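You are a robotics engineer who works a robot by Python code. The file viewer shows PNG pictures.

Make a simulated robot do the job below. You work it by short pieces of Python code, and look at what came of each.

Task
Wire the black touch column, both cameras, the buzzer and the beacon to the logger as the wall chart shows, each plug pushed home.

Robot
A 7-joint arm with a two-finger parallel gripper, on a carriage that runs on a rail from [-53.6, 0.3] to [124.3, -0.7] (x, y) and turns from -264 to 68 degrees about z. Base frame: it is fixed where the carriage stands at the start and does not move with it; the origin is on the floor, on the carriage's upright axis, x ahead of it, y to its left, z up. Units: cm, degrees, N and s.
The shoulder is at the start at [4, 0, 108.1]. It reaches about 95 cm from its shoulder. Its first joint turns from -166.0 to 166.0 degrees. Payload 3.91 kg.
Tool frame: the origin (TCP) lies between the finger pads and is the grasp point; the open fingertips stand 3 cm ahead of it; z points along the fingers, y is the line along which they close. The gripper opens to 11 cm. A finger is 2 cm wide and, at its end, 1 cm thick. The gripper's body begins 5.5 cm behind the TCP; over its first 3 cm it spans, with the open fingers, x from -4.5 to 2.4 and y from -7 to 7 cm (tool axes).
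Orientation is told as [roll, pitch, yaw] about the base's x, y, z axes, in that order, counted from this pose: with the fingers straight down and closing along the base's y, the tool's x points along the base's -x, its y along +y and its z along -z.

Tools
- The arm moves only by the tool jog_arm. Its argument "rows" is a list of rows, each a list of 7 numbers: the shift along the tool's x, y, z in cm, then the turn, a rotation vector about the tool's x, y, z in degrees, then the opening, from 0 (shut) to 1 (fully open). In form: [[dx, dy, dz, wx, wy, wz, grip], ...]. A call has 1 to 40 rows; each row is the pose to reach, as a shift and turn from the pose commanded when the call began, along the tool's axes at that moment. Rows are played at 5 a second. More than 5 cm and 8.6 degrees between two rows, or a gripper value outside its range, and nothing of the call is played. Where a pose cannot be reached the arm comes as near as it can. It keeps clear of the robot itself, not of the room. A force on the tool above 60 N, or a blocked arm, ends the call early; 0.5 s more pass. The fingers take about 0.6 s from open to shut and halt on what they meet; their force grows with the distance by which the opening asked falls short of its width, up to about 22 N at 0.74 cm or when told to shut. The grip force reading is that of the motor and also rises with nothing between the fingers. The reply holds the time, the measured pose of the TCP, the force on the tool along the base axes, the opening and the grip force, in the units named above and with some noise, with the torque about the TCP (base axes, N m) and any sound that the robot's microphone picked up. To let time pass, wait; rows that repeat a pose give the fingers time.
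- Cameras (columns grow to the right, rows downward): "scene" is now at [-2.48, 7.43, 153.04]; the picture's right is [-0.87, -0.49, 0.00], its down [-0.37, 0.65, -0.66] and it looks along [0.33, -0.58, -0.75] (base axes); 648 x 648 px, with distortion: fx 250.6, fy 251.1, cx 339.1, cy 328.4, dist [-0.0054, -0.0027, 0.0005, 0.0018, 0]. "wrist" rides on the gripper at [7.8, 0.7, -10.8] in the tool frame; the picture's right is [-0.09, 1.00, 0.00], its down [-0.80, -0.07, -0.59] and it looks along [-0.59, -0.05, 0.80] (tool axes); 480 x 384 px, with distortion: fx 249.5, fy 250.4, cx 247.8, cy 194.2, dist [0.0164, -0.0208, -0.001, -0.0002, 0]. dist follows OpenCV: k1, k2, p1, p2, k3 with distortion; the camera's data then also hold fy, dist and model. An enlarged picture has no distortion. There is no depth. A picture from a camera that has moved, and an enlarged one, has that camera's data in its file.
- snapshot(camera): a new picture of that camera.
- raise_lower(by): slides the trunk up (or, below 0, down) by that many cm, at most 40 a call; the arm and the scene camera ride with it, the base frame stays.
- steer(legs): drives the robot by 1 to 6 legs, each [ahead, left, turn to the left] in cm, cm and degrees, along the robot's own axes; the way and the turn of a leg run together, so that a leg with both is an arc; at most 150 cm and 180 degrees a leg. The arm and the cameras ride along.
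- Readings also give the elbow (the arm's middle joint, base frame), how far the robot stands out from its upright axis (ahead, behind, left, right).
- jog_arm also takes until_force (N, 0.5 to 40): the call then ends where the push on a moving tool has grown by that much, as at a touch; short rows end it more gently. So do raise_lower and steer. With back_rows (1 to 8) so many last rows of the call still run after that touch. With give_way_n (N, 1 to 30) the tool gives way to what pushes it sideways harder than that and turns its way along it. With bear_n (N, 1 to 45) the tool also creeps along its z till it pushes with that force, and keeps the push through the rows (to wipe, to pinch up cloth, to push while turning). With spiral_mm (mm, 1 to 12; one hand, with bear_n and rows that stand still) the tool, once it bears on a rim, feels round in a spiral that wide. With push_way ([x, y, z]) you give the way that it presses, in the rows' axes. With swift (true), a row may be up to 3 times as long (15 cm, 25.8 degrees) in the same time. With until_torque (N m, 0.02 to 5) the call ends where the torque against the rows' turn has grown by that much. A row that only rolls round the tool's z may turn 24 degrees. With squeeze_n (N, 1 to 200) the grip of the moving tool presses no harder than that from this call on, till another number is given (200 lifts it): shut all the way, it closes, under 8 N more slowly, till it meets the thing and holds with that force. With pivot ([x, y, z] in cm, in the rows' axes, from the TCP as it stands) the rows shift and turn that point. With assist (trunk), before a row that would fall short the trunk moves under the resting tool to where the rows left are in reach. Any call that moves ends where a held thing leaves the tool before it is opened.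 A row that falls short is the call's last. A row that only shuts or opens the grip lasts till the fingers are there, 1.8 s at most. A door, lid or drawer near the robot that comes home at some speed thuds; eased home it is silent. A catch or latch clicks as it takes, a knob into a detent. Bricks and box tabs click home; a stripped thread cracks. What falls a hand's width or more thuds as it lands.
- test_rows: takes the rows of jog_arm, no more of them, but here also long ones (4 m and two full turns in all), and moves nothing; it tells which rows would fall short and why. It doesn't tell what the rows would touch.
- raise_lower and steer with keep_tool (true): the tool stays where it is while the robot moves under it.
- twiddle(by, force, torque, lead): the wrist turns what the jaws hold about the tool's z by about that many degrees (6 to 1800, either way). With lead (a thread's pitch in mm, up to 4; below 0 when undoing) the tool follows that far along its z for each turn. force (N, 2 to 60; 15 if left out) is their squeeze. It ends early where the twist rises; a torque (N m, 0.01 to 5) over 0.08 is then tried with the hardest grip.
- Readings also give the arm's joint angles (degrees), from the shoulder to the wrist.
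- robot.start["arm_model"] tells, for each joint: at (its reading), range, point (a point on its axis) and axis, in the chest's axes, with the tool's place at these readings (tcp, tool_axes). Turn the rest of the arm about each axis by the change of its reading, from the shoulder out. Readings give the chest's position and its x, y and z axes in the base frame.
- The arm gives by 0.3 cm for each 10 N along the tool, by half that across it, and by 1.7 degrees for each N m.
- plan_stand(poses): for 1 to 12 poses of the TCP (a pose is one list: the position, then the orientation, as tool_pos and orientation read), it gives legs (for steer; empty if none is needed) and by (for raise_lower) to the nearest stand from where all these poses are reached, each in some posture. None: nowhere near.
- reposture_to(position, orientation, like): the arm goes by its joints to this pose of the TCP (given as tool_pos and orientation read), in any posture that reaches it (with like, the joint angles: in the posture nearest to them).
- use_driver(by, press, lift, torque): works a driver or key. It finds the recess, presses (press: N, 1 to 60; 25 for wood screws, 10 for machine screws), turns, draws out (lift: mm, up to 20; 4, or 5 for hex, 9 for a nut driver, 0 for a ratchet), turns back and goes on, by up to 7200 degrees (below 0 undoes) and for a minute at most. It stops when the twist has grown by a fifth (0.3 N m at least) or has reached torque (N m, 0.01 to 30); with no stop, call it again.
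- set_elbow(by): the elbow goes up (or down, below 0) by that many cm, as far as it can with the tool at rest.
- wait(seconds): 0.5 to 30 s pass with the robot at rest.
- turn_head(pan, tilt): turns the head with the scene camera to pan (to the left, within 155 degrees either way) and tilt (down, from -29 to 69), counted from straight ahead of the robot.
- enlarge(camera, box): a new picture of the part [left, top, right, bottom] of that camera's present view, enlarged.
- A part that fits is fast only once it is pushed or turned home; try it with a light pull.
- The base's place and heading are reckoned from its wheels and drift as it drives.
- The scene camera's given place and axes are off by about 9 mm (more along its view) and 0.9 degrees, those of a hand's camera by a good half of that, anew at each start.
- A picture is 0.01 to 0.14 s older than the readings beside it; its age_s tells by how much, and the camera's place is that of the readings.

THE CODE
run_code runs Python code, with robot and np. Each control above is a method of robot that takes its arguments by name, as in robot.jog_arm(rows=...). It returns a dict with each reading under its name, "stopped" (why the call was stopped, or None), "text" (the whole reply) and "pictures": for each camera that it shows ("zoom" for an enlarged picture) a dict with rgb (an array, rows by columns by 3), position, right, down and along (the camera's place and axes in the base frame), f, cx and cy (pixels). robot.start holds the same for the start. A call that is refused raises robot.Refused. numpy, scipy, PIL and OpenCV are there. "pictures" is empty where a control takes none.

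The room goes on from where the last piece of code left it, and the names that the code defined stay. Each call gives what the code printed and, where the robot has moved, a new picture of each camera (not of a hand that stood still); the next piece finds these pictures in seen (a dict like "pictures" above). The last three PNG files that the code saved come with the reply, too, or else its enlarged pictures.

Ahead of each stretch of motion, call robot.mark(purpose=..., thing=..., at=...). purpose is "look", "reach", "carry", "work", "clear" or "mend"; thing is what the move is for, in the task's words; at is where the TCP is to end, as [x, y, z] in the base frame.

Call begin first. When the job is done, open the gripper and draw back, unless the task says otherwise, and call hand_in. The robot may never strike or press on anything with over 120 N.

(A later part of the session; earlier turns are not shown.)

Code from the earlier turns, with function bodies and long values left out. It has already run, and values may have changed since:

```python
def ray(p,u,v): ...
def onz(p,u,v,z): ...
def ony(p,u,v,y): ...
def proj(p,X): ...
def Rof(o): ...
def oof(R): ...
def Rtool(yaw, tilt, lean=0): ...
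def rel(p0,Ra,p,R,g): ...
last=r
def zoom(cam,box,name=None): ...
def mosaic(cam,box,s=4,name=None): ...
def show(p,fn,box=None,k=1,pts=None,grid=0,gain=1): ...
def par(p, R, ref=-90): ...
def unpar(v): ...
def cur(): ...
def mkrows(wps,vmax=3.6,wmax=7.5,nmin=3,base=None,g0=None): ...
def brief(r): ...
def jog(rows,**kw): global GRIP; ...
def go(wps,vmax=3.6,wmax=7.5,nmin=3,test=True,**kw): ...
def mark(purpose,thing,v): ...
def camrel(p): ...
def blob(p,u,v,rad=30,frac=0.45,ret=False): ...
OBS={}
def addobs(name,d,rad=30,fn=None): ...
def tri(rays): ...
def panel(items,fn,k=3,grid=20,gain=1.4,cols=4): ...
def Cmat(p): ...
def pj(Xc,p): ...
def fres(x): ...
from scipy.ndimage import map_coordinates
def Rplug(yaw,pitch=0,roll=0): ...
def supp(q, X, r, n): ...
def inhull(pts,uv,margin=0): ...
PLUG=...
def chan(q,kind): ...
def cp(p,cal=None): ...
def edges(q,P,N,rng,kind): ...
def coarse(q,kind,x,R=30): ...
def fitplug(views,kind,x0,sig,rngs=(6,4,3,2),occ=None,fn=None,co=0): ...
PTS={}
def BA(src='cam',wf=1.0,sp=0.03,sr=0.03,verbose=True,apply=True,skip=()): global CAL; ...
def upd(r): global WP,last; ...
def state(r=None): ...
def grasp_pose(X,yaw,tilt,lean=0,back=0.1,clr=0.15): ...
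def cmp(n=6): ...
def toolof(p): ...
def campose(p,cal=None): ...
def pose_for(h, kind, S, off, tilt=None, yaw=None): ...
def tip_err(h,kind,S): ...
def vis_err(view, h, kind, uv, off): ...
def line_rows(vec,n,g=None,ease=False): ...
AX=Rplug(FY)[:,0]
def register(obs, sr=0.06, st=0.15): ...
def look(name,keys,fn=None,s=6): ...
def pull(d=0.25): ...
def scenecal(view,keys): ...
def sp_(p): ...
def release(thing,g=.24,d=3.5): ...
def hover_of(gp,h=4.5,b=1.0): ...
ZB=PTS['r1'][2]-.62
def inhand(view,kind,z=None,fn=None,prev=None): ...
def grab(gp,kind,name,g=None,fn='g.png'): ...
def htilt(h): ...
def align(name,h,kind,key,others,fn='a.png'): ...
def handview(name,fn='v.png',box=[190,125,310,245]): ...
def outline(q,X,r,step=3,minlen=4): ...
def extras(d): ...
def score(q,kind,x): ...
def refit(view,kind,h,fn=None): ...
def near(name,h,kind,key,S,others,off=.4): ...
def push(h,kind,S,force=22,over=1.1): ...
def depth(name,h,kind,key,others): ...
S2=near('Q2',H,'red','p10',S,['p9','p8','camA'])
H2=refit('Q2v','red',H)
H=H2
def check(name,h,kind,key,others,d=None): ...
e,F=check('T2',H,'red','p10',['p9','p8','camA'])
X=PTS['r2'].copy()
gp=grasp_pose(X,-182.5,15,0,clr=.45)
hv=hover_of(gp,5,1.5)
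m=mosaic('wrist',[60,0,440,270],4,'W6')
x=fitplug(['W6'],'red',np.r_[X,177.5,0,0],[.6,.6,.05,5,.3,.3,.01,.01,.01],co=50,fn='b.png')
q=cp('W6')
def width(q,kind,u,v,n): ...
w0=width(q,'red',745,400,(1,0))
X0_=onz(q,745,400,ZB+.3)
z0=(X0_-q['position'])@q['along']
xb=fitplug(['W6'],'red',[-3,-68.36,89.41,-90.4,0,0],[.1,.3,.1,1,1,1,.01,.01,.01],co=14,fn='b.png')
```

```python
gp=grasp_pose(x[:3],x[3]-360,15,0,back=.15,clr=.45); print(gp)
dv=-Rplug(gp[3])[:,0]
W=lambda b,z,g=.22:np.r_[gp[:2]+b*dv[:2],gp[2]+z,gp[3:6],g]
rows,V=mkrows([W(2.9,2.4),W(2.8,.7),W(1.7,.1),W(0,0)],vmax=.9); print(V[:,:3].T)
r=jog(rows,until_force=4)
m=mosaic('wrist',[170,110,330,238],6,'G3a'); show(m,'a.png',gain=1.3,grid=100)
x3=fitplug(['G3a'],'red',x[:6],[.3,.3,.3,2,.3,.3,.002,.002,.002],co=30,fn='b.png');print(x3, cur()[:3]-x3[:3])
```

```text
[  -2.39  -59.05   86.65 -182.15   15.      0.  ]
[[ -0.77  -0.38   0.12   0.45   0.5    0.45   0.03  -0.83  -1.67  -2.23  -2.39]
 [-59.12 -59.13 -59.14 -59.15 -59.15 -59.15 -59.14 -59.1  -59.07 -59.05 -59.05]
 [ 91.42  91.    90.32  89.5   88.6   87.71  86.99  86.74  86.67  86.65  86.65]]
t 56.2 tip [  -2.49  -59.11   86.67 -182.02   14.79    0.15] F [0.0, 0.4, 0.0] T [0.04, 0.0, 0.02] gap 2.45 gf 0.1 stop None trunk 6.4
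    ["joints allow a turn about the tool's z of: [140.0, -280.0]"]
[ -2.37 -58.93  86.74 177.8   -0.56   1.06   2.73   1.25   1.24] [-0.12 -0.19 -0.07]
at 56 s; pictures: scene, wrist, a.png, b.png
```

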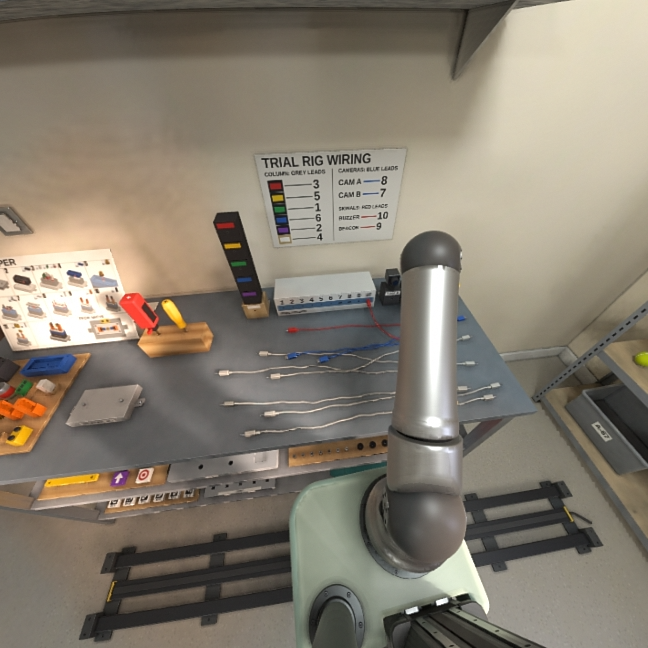

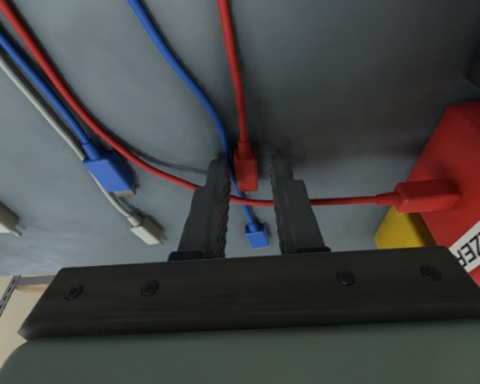

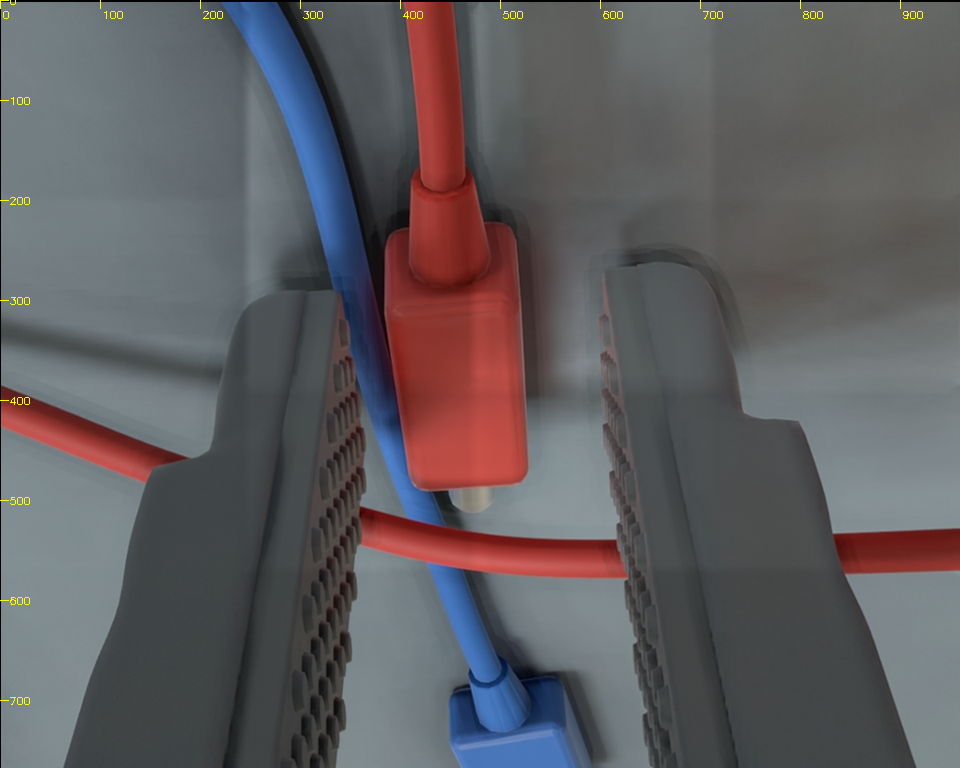

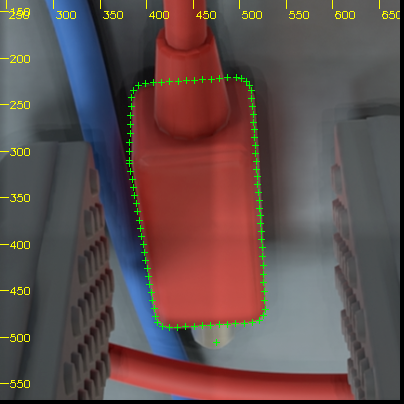

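```python
r=jog([[0,0,0,0,0,0,0]])
m=mosaic('wrist',[170,110,330,238],6,'G3'); show(m,'a.png',gain=1.3,grid=100)
H=inhand('G3','red',fn='b.png')
```

```text
t 56.9 tip [  -2.48  -59.12   86.66 -182.02   14.79    0.15] F [-0.1, 0.0, -0.5] T [-0.04, 0.0, 0.02] gap 1.2 gf 21.5 stop None trunk 6.4
    ['mean force: [-0.02, 0.24, 0.21]', "joints allow a turn about the tool's z of: [140.0, -280.0]"]
plug [  -2.55  -59.11   86.61 -182.47    0.4     0.37    2.73    1.24    1.24] in hand [-0.06 -0.01  3.07] axis [-0.97 -0.01  0.25] tilt 14.39
at 57 s; pictures: scene, wrist, a.png, b.png
```

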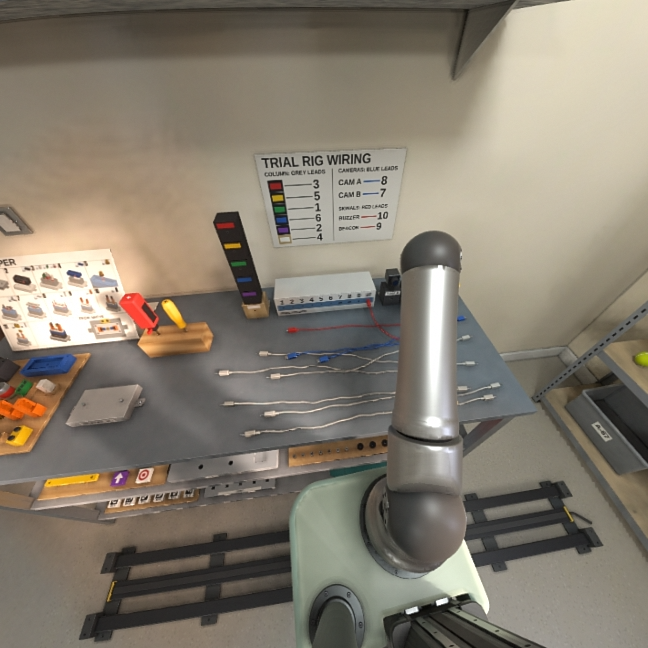

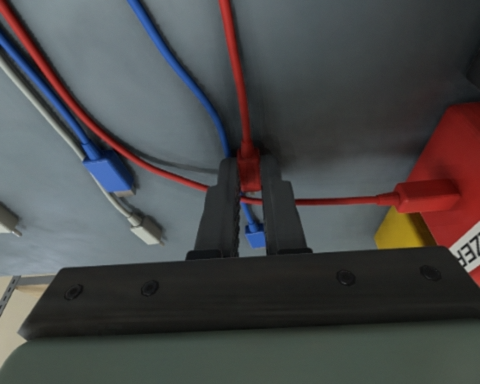

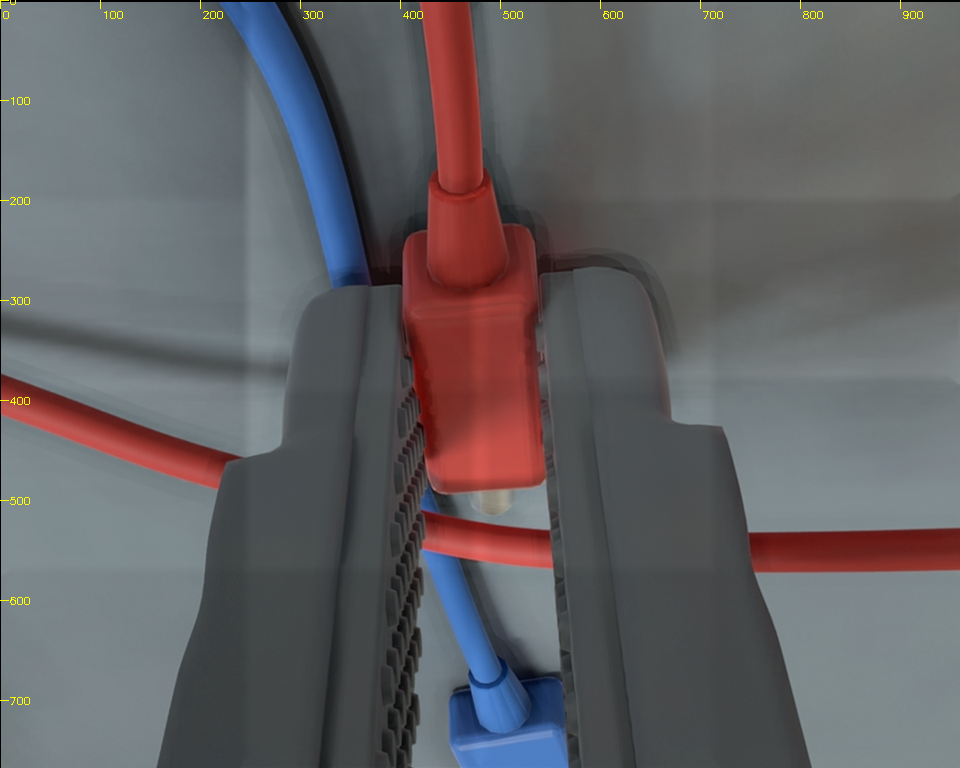

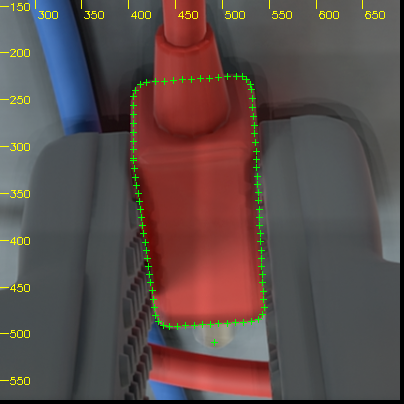

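```python
pre=pose_for(H,'red',PTS['bea'],1.2); print(pre); c=cur()
def runin(pre,d=2.2): v=np.array(pre,float); v[:3]-=d*AX; return v
mark('carry','second red lead to the beacon',pose_for(H,'red',PTS['bea'],-1))
r=go([c+[1.5,0,.3,0,0,0],c+[3.2,0,1.2,0,0,0],c+[2.6,.2,4.3,3,0,0],[-5.5,-58.5,92,-155,14.5,0],[-10.2,-61,90.3,-103,14.5,0],runin(pre),pre],vmax=2.6)
S=align('P3',H,'red','bea',['camB']); handview('P3'); H2=refit('P3','red',H)
```

```text
[-10.63 -66.06  89.46 -90.4   14.39   0.  ]
t 60.8 tip [-10.56 -66.08  89.44 -90.43  14.43  -0.37] F [-0.6, 0.4, -0.4] T [-0.01, 0.0, 0.01] gap 1.2 gf 22.2 stop None trunk 6.4
    ["joints allow a turn about the tool's z of: [230.0, -160.0]"]
reg [-0.05 -0.    0.   -0.    0.   -0.  ] res [-0.04  0.01]
socket [-10.64 -69.7   89.41] map [-10.64 -69.7   89.41] err [-1.18  0.02 -0.01]
[(35.4, -0.8), (35.8, -0.3), (35.9, 0.3), (34.9, 0.7), (34.7, 1.3), (34.8, 1.5)]
plug [-10.57 -66.2   89.34 -90.89   0.27  -0.15   2.73   1.25   1.24] in hand [-0.09 -0.01  3.13] was [-0.06 -0.01  3.07] tilt 14.16 was 14.39
at 61 s; pictures: scene, wrist, a.png, v.png
```

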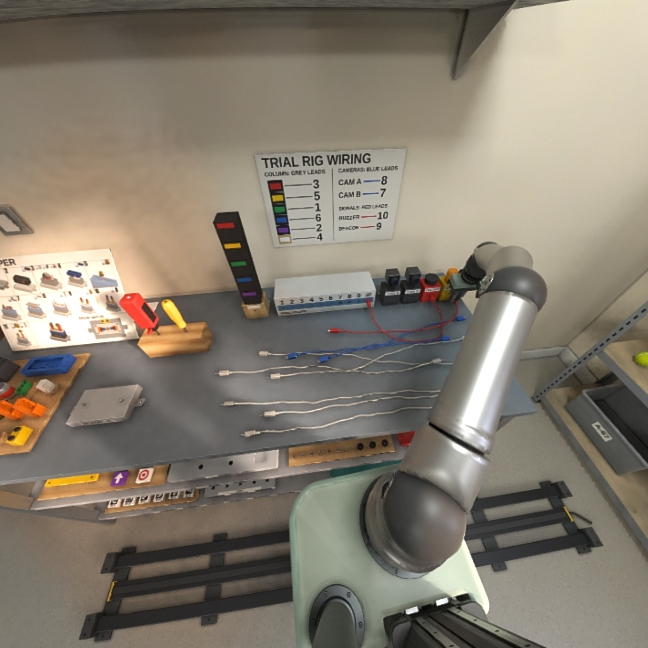

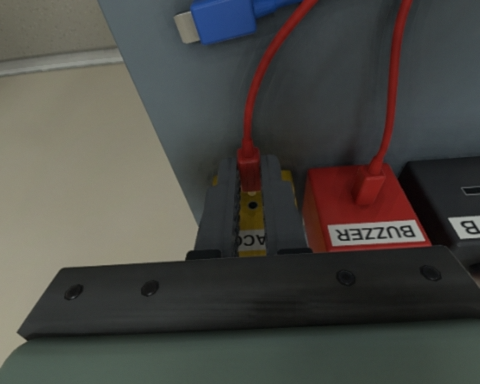

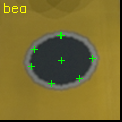

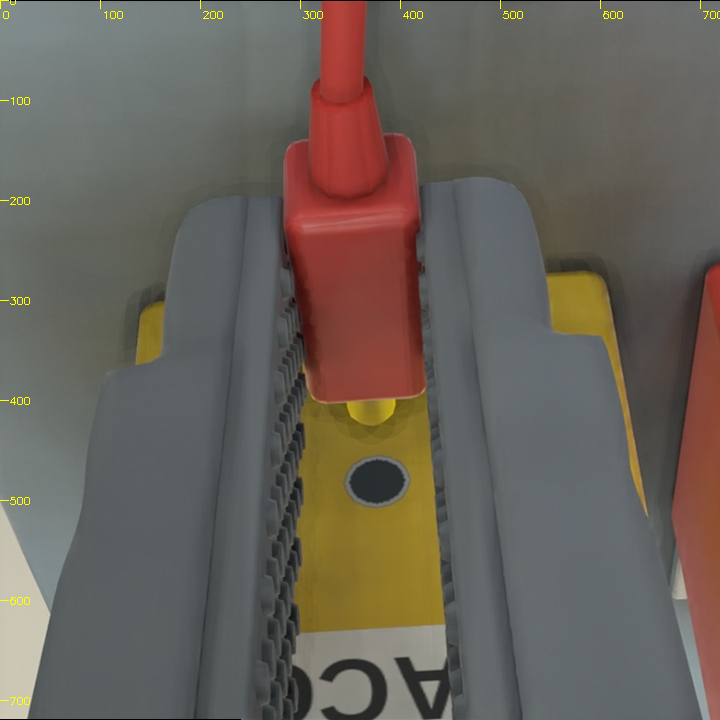

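```python
def depth(name,h,kind,key,others):
    ob=look(name,others) if others else []
    x,e=register(ob) if ob else (np.zeros(6),np.zeros(1))
    err=tip_err(h,kind,PTS[key]-x[:3]); print('depth',err,'res',np.abs(e).max().round(1),'marks',len(ob)); return err
def check(name,h,kind,key,others,d=None):
    d=np.clip(.27+.025*last['wrist_force'][1],.25,.45) if d is None else d
    r=pull(d); e=depth(name,h,kind,key,others); F=r.get('mean force',r['wrist_force']); return e,F
mark('work','second red lead into the beacon',pose_for(H,'red',S,-1))
r=push(H,'red',S); e=depth('R3',H,'red','bea',[])
if 'snap' in r['text']: e,F=check('T3',H,'red','bea',[])
handview('R3v');
ms=mosaic('scene',[270,270,490,380],6,'S3'); show(ms,'a.png',grid=100);
```

```text
t 64.3 tip [-10.57 -68.38  89.58 -90.35  13.7   -0.08] F [0.3, 3.8, 2.1] T [0.07, 0.0, 0.03] gap 1.2 gf 21.9 stop stopped in row 14: the force on the tool changed by as much as was asked; the commanded pose now lies on the row's line, as far along as the tool got trunk 6.4
    ["joints allow a turn about the tool's z of: [220.0, -150.0]", 'heard: snap', "stopped in row 14: the force on the tool changed by as much as was asked; the commanded pose now lies on the row's line, as far along as the tool got"]
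depth [1.12 0.08 0.08] res 0.0 marks 0
t 65.2 tip [-10.56 -68.39  89.55 -90.3   14.43  -0.13] F [0.2, -5.1, -1.7] T [-0.12, 0.04, -0.05] gap 1.2 gf 22.0 stop None trunk 6.4
    ['mean force: [-0.83, -3.79, -2.24]', "joints allow a turn about the tool's z of: [220.0, -150.0]"]
depth [1.13 0.09 0.09] res 0.0 marks 0
at 65 s; pictures: scene, wrist, v.png, a.png
```

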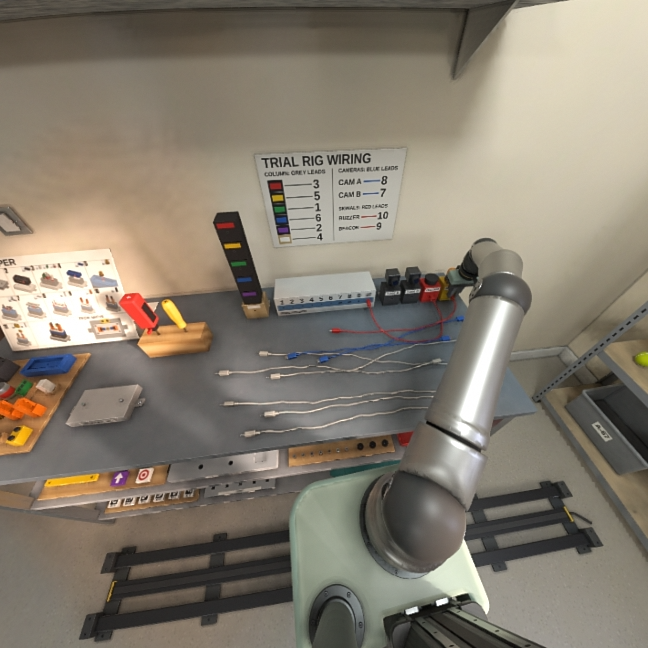

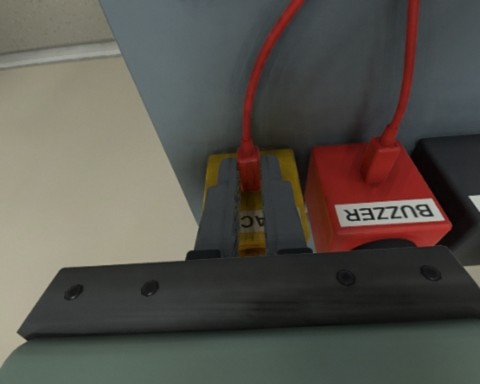

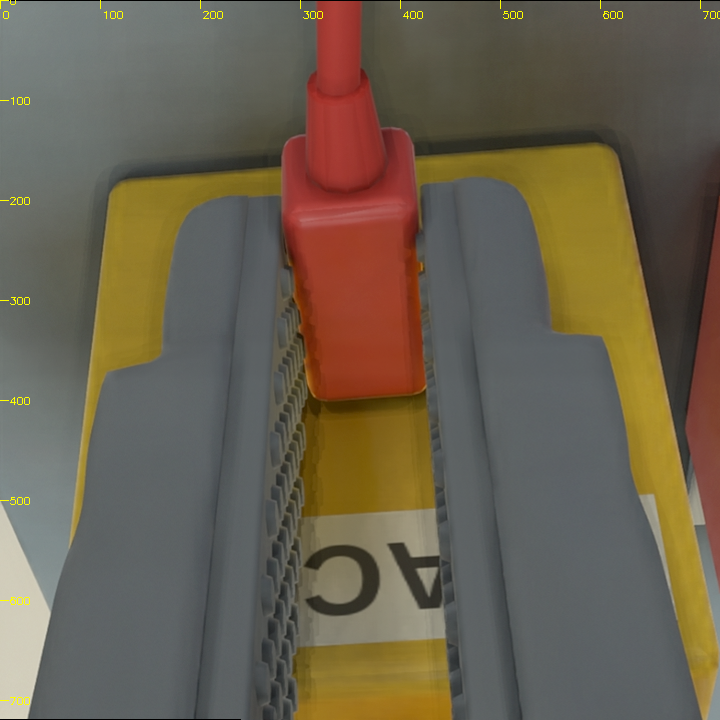

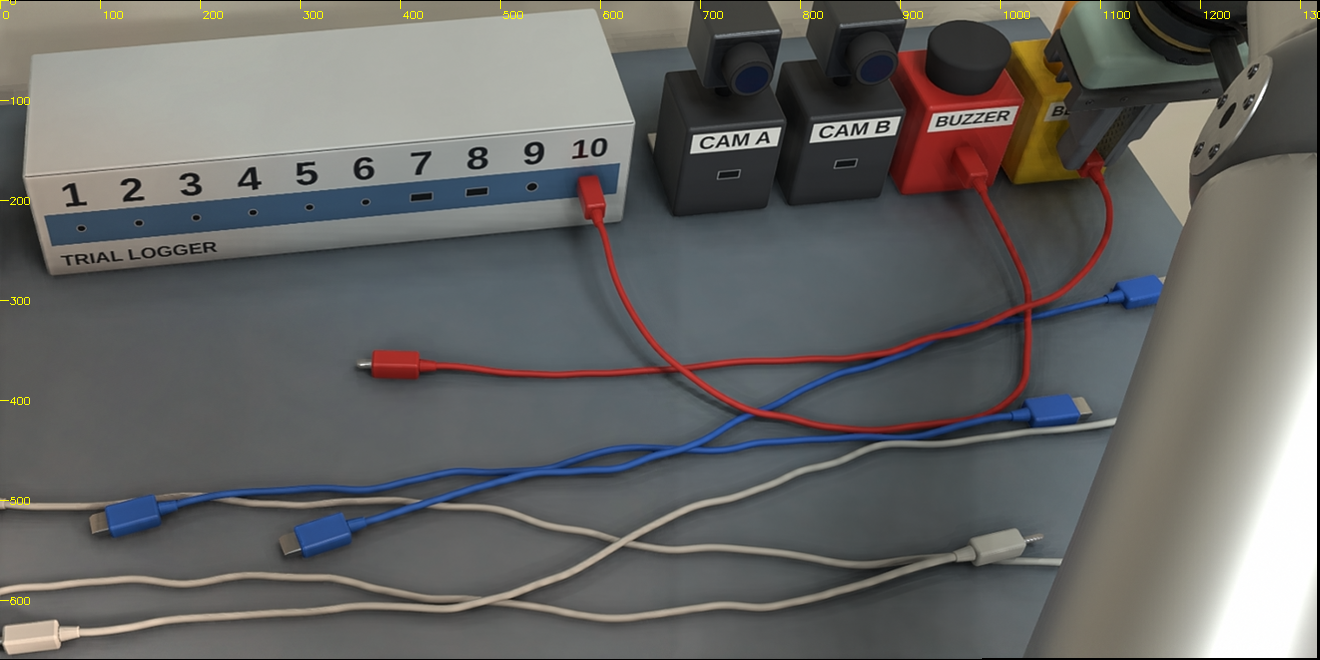

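```python
SCAL=scenecal('S1',['p1','p2','p3','p4','p5','p6','p7','p8','p9','p10','camA','camB'])
def fromscene(view,kind,rear,front,fn='s.png'):
    q=sp_(view); z=ZB+PLUG[kind]['H']/2; A,B=onz(q,*rear,z),onz(q,*front,z); yaw=np.degrees(np.arctan2(*(B-A)[1::-1]))
    x=fitplug([q],kind,np.r_[(A+B)/2,yaw,0,0],[.5,.5,.02,8,.3,.3,.01,.01,.01],rngs=(3,2,1.5),co=8,fn=fn); x[3]=(x[3]+270)%360-270; print('scene',x[:4]); return x
def hoverfit(name,kind,x,fn='b.png',box=[90,20,410,250]):
    m=mosaic('wrist',box,4,name); show(m,'a.png',grid=100,gain=1.3,k=.8)
    y=fitplug([name],kind,np.r_[x[:2],ZB+PLUG[kind]['H']/2,x[3],0,0],[.6,.6,.05,5,.3,.3,.01,.01,.01],co=50,fn=fn); print('hover',y); return y
x=fromscene('S3','red',(420,365),(372,364))
release('second red lead in the beacon')
gp=grasp_pose(x[:3],x[3],22); hv=hover_of(gp)
mark('reach','left plug of the second red lead',gp)
r=go([[-3,-61,97,-80,18,0,.26],[22,-58.5,96.5,-25,22,0,.26],np.r_[hv,.26]])
x=hoverfit('W7','red',x)
```

```text
[ 0.35  0.1  -0.26 -0.19 -0.72 -0.59] 0.18797382235962173
scene [ 35.3  -59.25  86.57 -10.41]
t 67.1 tip [-10.6  -67.12  92.93 -90.47  14.38  -0.08] F [-0.1, 0.3, -0.1] T [0.02, -0.01, -0.03] gap 2.67 gf 0.0 stop None trunk 6.4
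    ["joints allow a turn about the tool's z of: [220.0, -150.0]"]
t 70.9 tip [ 34.06 -58.92  90.73 -10.42  21.69   0.19] F [-0.6, 0.0, 0.1] T [0.03, -0.02, -0.02] gap 2.89 gf 0.1 stop None trunk 6.4
    ["joints allow a turn about the tool's z of: [290.0, -130.0]"]
hover [ 35.27 -59.2   86.59 -10.39  -0.02   0.17   2.73   1.26   1.24]
at 71 s; pictures: scene, wrist, s.png, a.png, b.png
```

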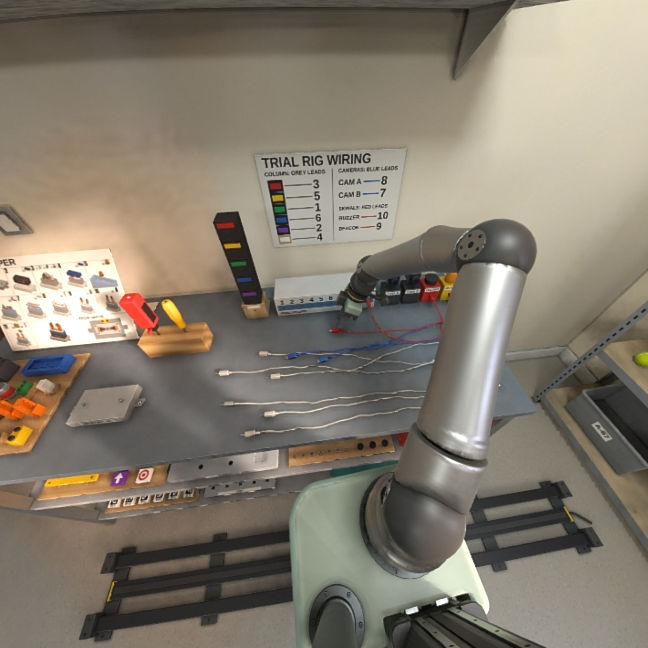

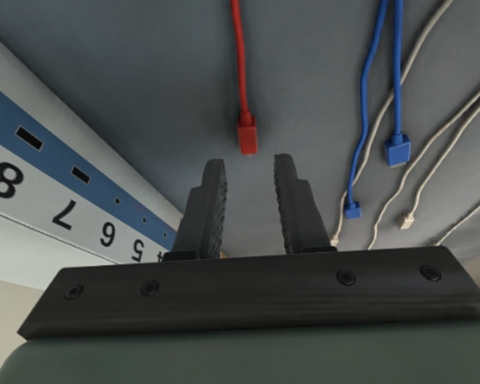

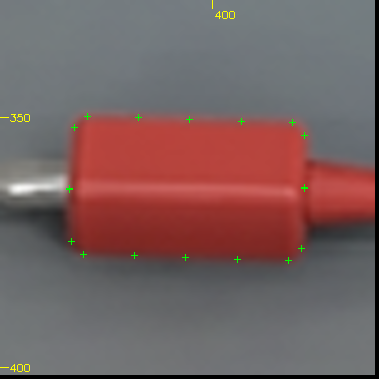

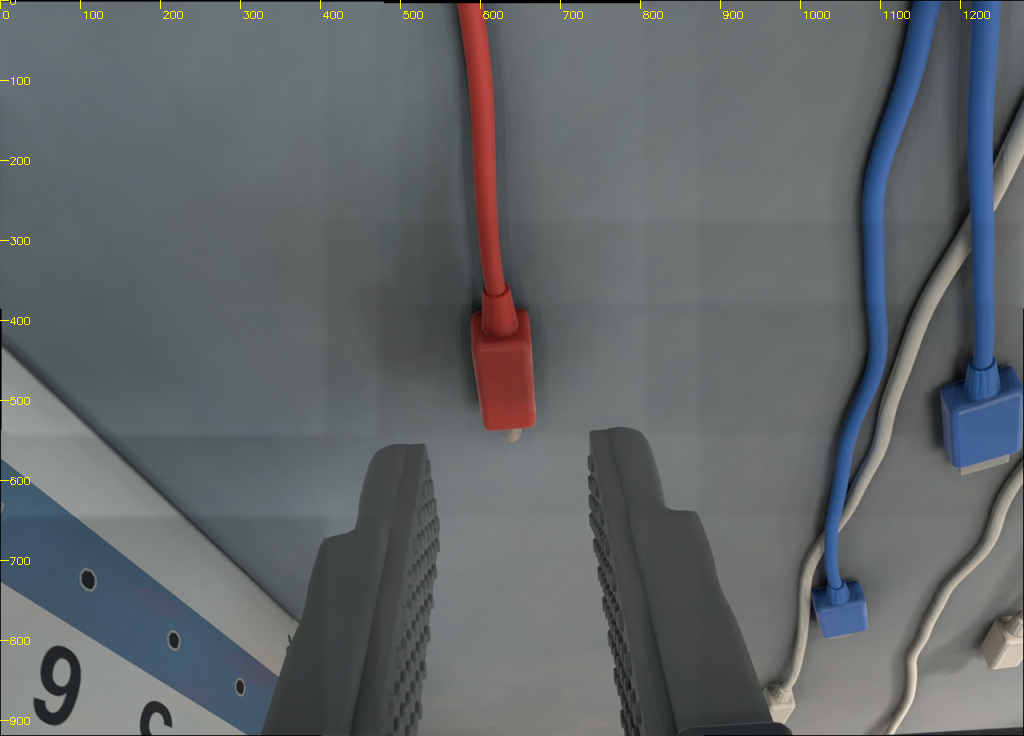

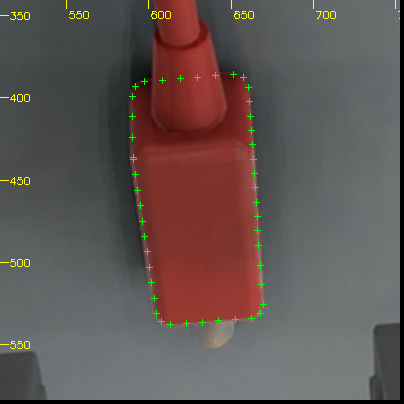

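```python
gp=grasp_pose(x[:3],x[3],22,clr=.17)
H=grab(gp,'red','G4'); assert H is not None and abs(last['finger_gap']-1.2)<.1
pre=pose_for(H,'red',PTS['p9'],1.2); c=cur()
mark('carry','second red lead to logger port 9',pose_for(H,'red',PTS['p9'],-1))
r=go([c+[-.3,.1,1.8,0,0,0],[30,-58.7,90.6,-45,22,0],[25.7,-61,90,-82,22,0],runin(pre),pre],vmax=2.6)
S=align('P4',H,'red','p9',['p8','p7','camA']); handview('P4'); H2=refit('P4','red',H)
```

```text
t 73.3 tip [ 35.25 -59.39  86.47 -10.38  22.22  -0.25] F [0.0, 1.2, 0.1] T [0.0, 0.0, -0.05] gap 2.89 gf 0.0 stop None trunk 6.4
    ["joints allow a turn about the tool's z of: [300.0, -130.0]"]
t 73.9 tip [ 35.24 -59.38  86.47 -10.39  22.21  -0.26] F [-1.0, -0.3, -0.3] T [0.0, 0.01, 0.0] gap 1.18 gf 22.0 stop None trunk 6.4
    ['mean force: [0.08, -0.02, 0.43]', "joints allow a turn about the tool's z of: [300.0, -130.0]"]
plug [ 35.32 -59.39  86.61 -10.33   0.19  -0.16   2.73   1.25   1.24] in hand [-0.12 -0.    2.9 ] axis [-0.93  0.    0.37] tilt 22.02
t 77.6 tip [ 25.37 -66.45  89.9  -90.07  21.74  -0.05] F [-1.1, 0.5, 0.3] T [-0.04, 0.02, 0.0] gap 1.18 gf 22.2 stop None trunk 6.4
    ["joints allow a turn about the tool's z of: [230.0, -220.0]"]
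reg [ 0.06  0.05  0.05 -0.   -0.05  0.01] res [ 2.9   0.12 -7.97  0.61  4.73 -0.08  0.39 -0.68]
socket [ 25.11 -69.94  89.86] map [ 25.17 -69.94  89.86] err [-1.05  0.25  0.17]
[(38.9, -0.7), (39.4, -0.5), (39.8, -0.1), (40.6, 0.3), (40.1, 0.5), (39.2, 1.2)]
plug [ 25.36 -66.6   89.98 -90.2    0.26  -0.     2.73   1.25   1.24] in hand [-0.17 -0.01  2.99] was [-0.12 -0.    2.9 ] tilt 21.47 was 22.02
at 78 s; pictures: scene, wrist, g.png, a.png, v.png
```

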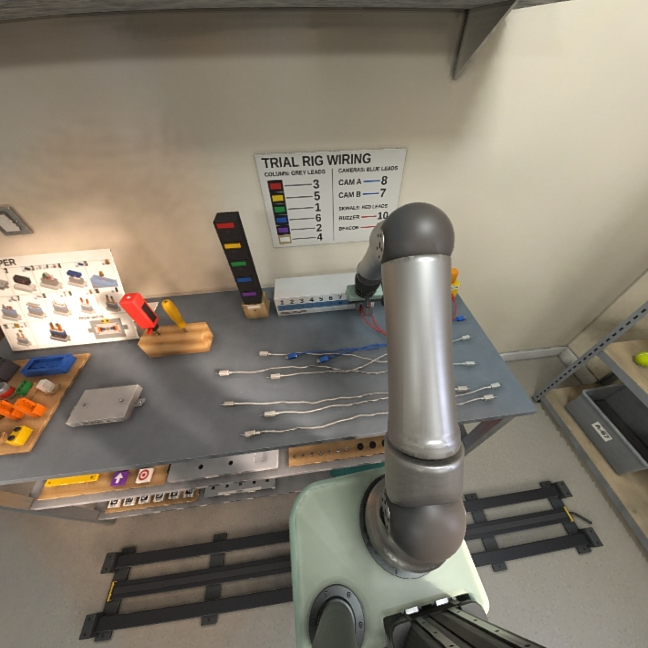

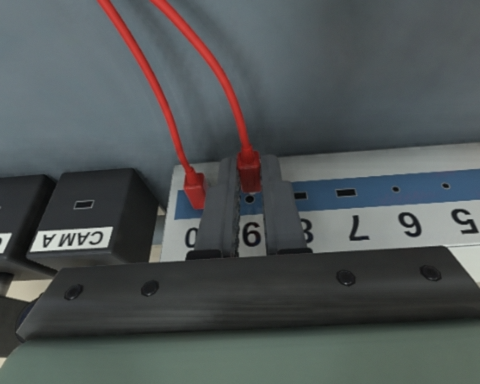

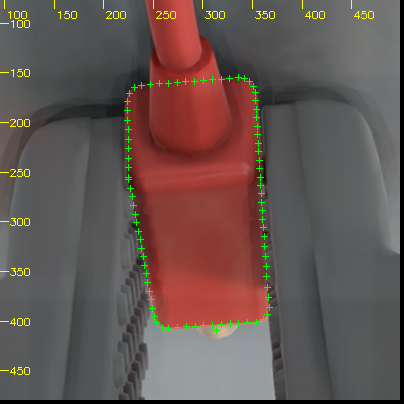

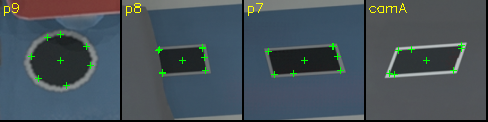

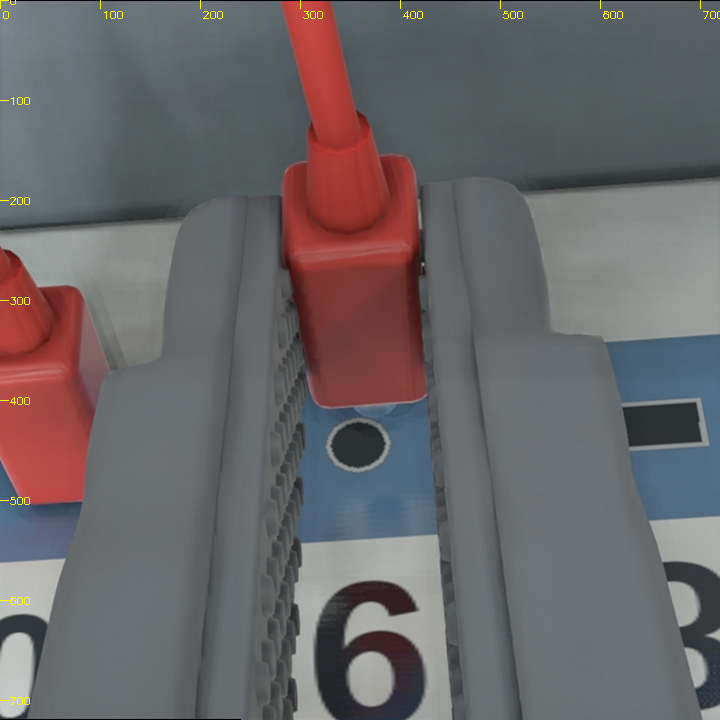

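```python
OBS.pop(('P4_p8','p8'),None)
S=align('P4',H,'red','p9',['p7','camA'])
mark('work','second red lead into logger port 9',pose_for(H,'red',S,-1))
S2=near('Q4',H,'red','p9',S,['p7','p6','camA'],off=.45); e=tip_err(H,'red',S2)
if np.hypot(e[1],e[2])<.22:
    r=push(H,'red',S2); e=depth('R4',H,'red','p9',['p7','p6','camA'])
    if 'snap' in r['text']: e,F=check('T4',H,'red','p9',['p7','p6','camA'])
handview('R4v');
```

```text
reg [ 0.12  0.1   0.08  0.   -0.03 -0.01] res [-0.19  0.32  0.3   0.26 -0.02 -0.6 ]
socket [ 25.11 -69.99  89.82] map [ 25.11 -69.99  89.83] err [-1.1   0.25  0.2 ]
t 78.8 tip [ 25.16 -66.94  89.78 -90.47  22.17  -0.08] F [-0.3, -0.1, -0.3] T [0.01, 0.01, 0.01] gap 1.18 gf 21.7 stop None trunk 6.4
    ["joints allow a turn about the tool's z of: [230.0, -220.0]"]
reg [-0.06 -0.01 -0.06  0.   -0.04 -0.03] res [ 0.28  0.13 -0.26  0.4  -0.08 -0.61] err [-0.5  -0.16 -0.05]
t 81.7 tip [ 25.23 -68.6   89.77 -90.35  21.1   -0.01] F [0.5, 5.1, 2.1] T [0.11, 0.0, 0.01] gap 1.18 gf 22.1 stop stopped in row 11: the force on the tool changed by as much as was asked; the commanded pose now lies on the row's line, as far along as the tool got trunk 6.4
    ["joints allow a turn about the tool's z of: [220.0, -220.0]", 'heard: snap', "stopped in row 11: the force on the tool changed by as much as was asked; the commanded pose now lies on the row's line, as far along as the tool got"]
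depth [ 1.01 -0.   -0.05] res 0.3 marks 3
t 82.5 tip [ 25.22 -68.37  89.68 -90.52  22.41  -0.03] F [1.2, -4.4, -0.8] T [-0.09, -0.01, 0.05] gap 1.18 gf 21.8 stop None trunk 6.4
    ['mean force: [1.11, -4.92, -1.25]', "joints allow a turn about the tool's z of: [220.0, -220.0]"]
depth [ 1.   -0.   -0.04] res 0.3 marks 3
at 83 s; pictures: scene, wrist, a.png, v.png
```

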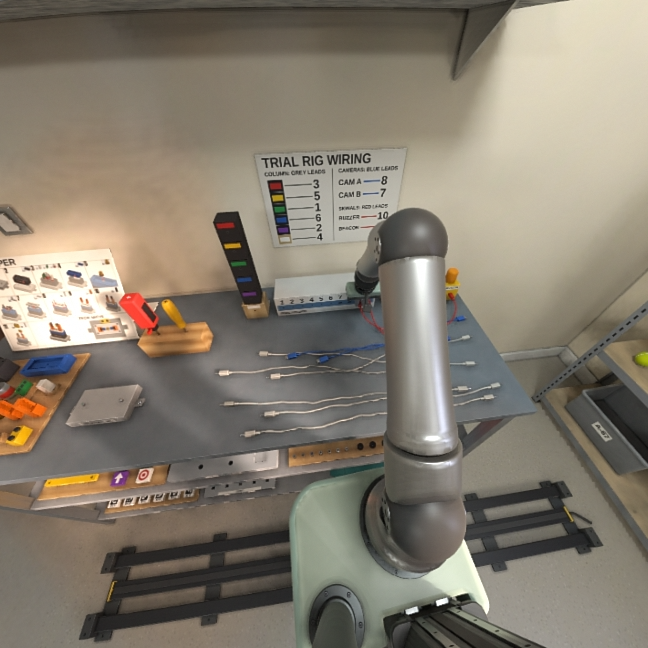

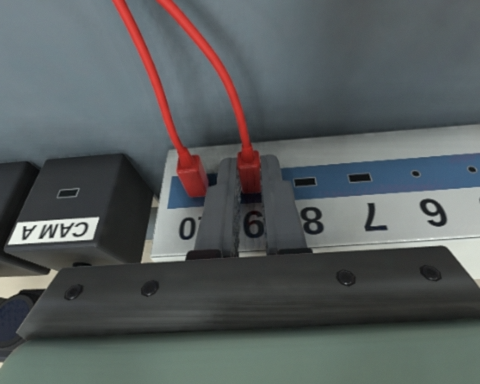

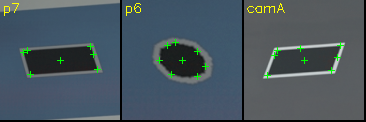

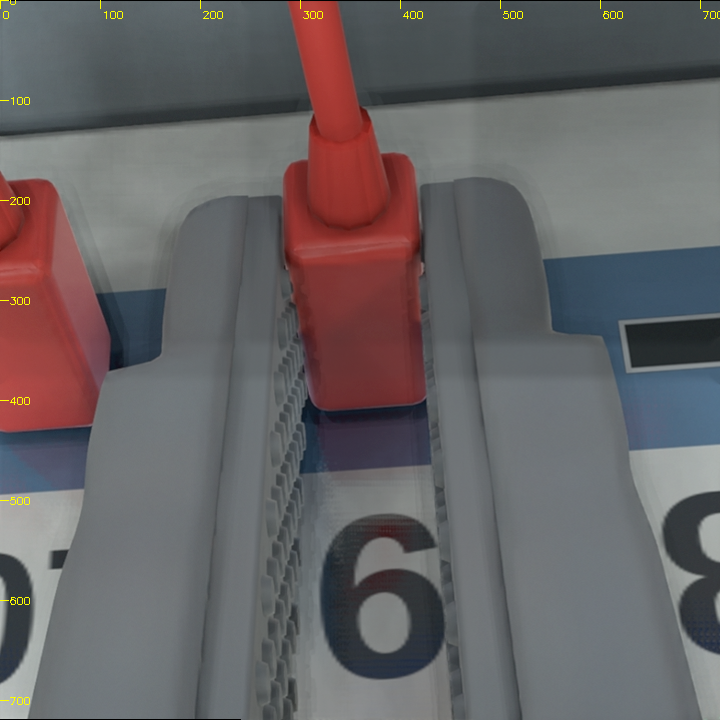

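```python
q=cp('W6'); X=onz(q,795,810,ZB+.55); print(X)
PLUG['blue'].update(L=2.7,W=1.9,H=1.05,r=.15)
x=fitplug(['W6'],'blue',np.r_[X,185,0,0],[.6,.6,.05,8,.3,.3,.2,.2,.2],co=20); 
xb1=fitplug(['W6','W2'],'blue',x,[.6,.6,.3,8,.3,.3,.3,.3,.3],rngs=(10,6,4,3,2),fn='a.png'); print(xb1)
X=onz(q,335,562,ZB+.55); x=fitplug(['W6'],'blue',np.r_[X,182,0,0],[.6,.6,.03,8,.3,.3,.3,.3,.3],co=20,rngs=(10,6,4,3,2),fn='b.png'); print(x); xb2=x
q=cp('W7'); X=onz(q,1228,520,ZB+.55); x=fitplug(['W7'],'blue',np.r_[X,12,0,0],[.6,.6,.03,8,.3,.3,.3,.3,.3],co=20,rngs=(10,6,4,3,2)); print(x)
q=cp('W1'); X=onz(q,903,390,ZB+.55); x=fitplug(['W1'],'blue',np.r_[X,12,0,0],[.6,.6,.03,8,.3,.3,.3,.3,.3],co=20,rngs=(6,4,3,2)); print(x)
panel([('W1',(915,385),(120,80)),('W1',(1295,267),(120,80)),('W6',(365,620),(120,80)),('W6',(440,795),(120,120))],'c.png',k=6,cols=2,grid=10)
```

```text
[-10.93 -59.    86.5 ]
[-11.24 -58.95  86.27 186.44  -0.03  -0.08   2.74   1.63   0.97]
[ -1.56 -50.78  86.5  179.93   0.04  -0.01   2.68   1.64   1.01]
[ 40.63 -47.82  86.5   13.01   0.03   0.01   2.72   1.69   0.9 ]
[ 40.68 -47.76  86.5   13.45  -0.01  -0.     2.71   1.66   1.02]
at 83 s; pictures: a.png, b.png, c.png
```

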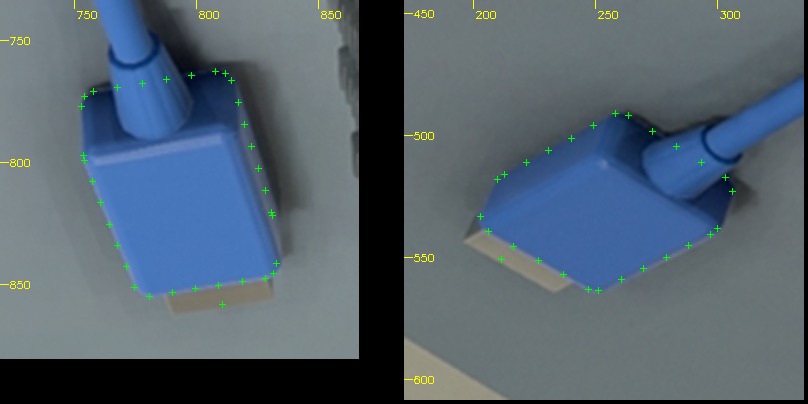

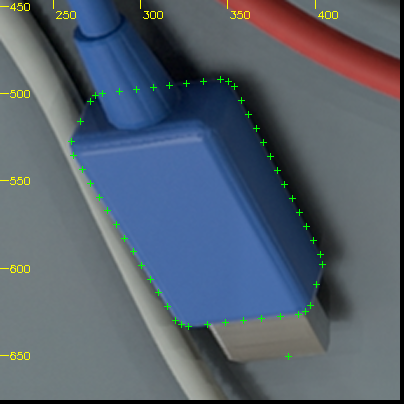

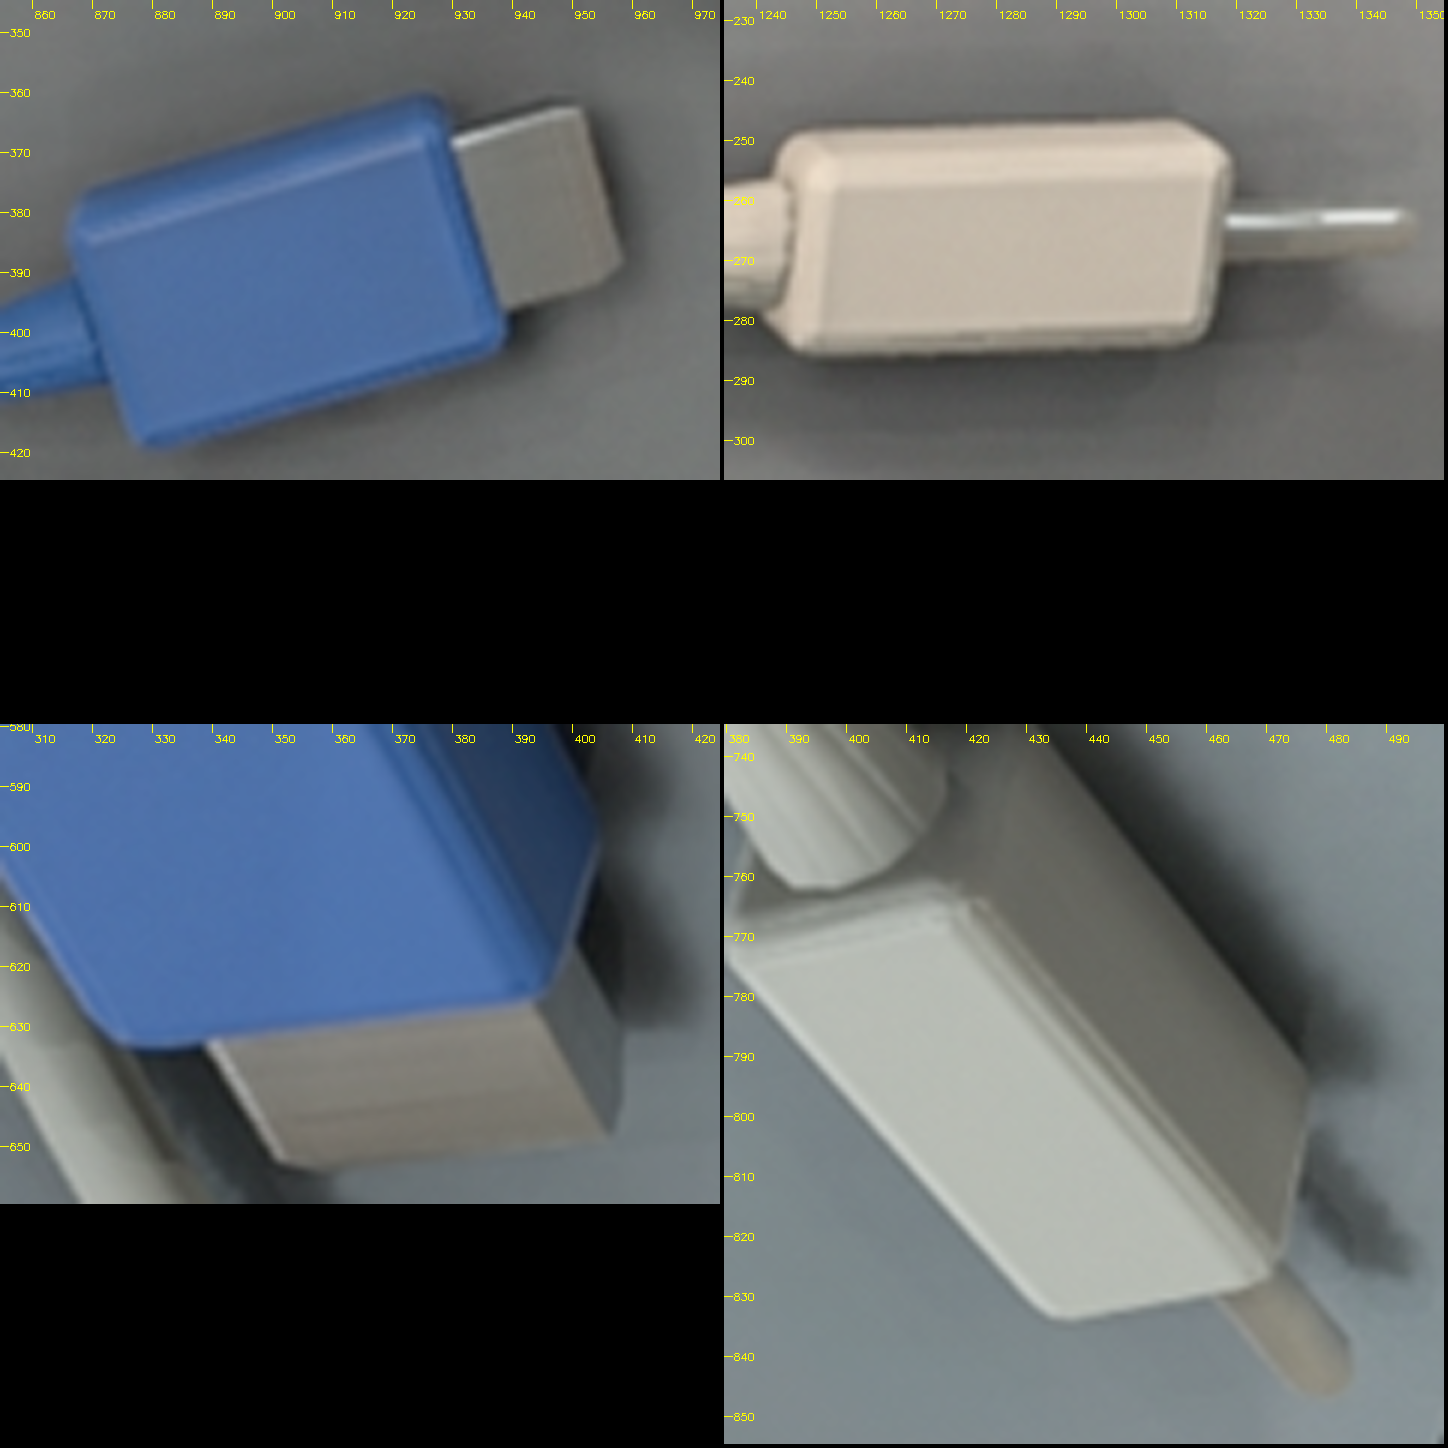

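```python
PLUG['blue'].update(L=2.72,W=1.65,H=1.03,r=.15,lp=1.0,rp=.225,wp=1.2)
PLUG['grey'].update(L=2.73,W=1.24,H=1.24,r=.15,lp=1.4,rp=.175)
q=cp('W1'); X=onz(q,1281,266,ZB+.6); x=fitplug(['W1'],'grey',np.r_[X,4,0,0],[.6,.6,.03,8,.3,.3,.3,.3,.3],co=10,rngs=(4,3,2)); print(x,'pin',(onz(q,1350,265,ZB+.62)-x[:3])@Rplug(x[3])[:,0]-x[6]/2)
q=cp('W6'); X=onz(q,428,785,ZB+.6); x=fitplug(['W6'],'grey',np.r_[X,190,0,0],[.6,.6,.03,8,.3,.3,.3,.3,.3],co=10,rngs=(6,4,3,2)); print(x)
q=cp('W1'); X=onz(q,903,390,ZB+.52); x=fitplug(['W1'],'blue',np.r_[X,12,0,0],[.6,.6,.03,8,.3,.3],co=10); print('tongue',(onz(q,954.5,375,ZB+.7)-x[:3])@Rplug(x[3])[:,0]-x[6]/2)
release('second red lead in port 9',g=.2)
x=np.r_[-11.0,-58.95,ZB+.52,-173.6]
gp=grasp_pose(x[:3],x[3],27); hv=hover_of(gp,5.5,1.2)
mark('reach','right plug of the first blue lead',gp)
r=go([[19,-61,97,-110,24,0,.3],[-2,-58,96,-165,27,0,.3],np.r_[hv,.3]])
x=hoverfit('W8','blue',x,box=[0,0,480,250])
```

```text
[ 56.   -43.47  86.55  -0.17   0.    -0.     2.71   1.17   1.21] pin 1.4333894800163518
[ -8.38 -50.07  86.55 187.72  -0.01  -0.01   2.77   1.17   1.14]
tongue 0.9728266817405606
t 84.4 tip [ 25.31 -66.97  92.86 -90.47  22.08   0.03] F [0.6, 0.5, -0.2] T [0.0, -0.01, 0.02] gap 2.18 gf 0.0 stop None trunk 6.4
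    ["joints allow a turn about the tool's z of: [220.0, -220.0]"]
t 88.1 tip [  -9.91  -58.62   92.1  -173.77   26.8     0.28] F [-0.3, 0.3, 0.2] T [0.01, 0.03, 0.05] gap 3.32 gf 0.0 stop None trunk 6.4
    ["joints allow a turn about the tool's z of: [150.0, -260.0]"]
hover [ -11.27  -58.89   86.42 -172.86   -0.22   -0.03    2.71    1.65    1.02]
at 88 s; pictures: scene, wrist, a.png, b.png
```

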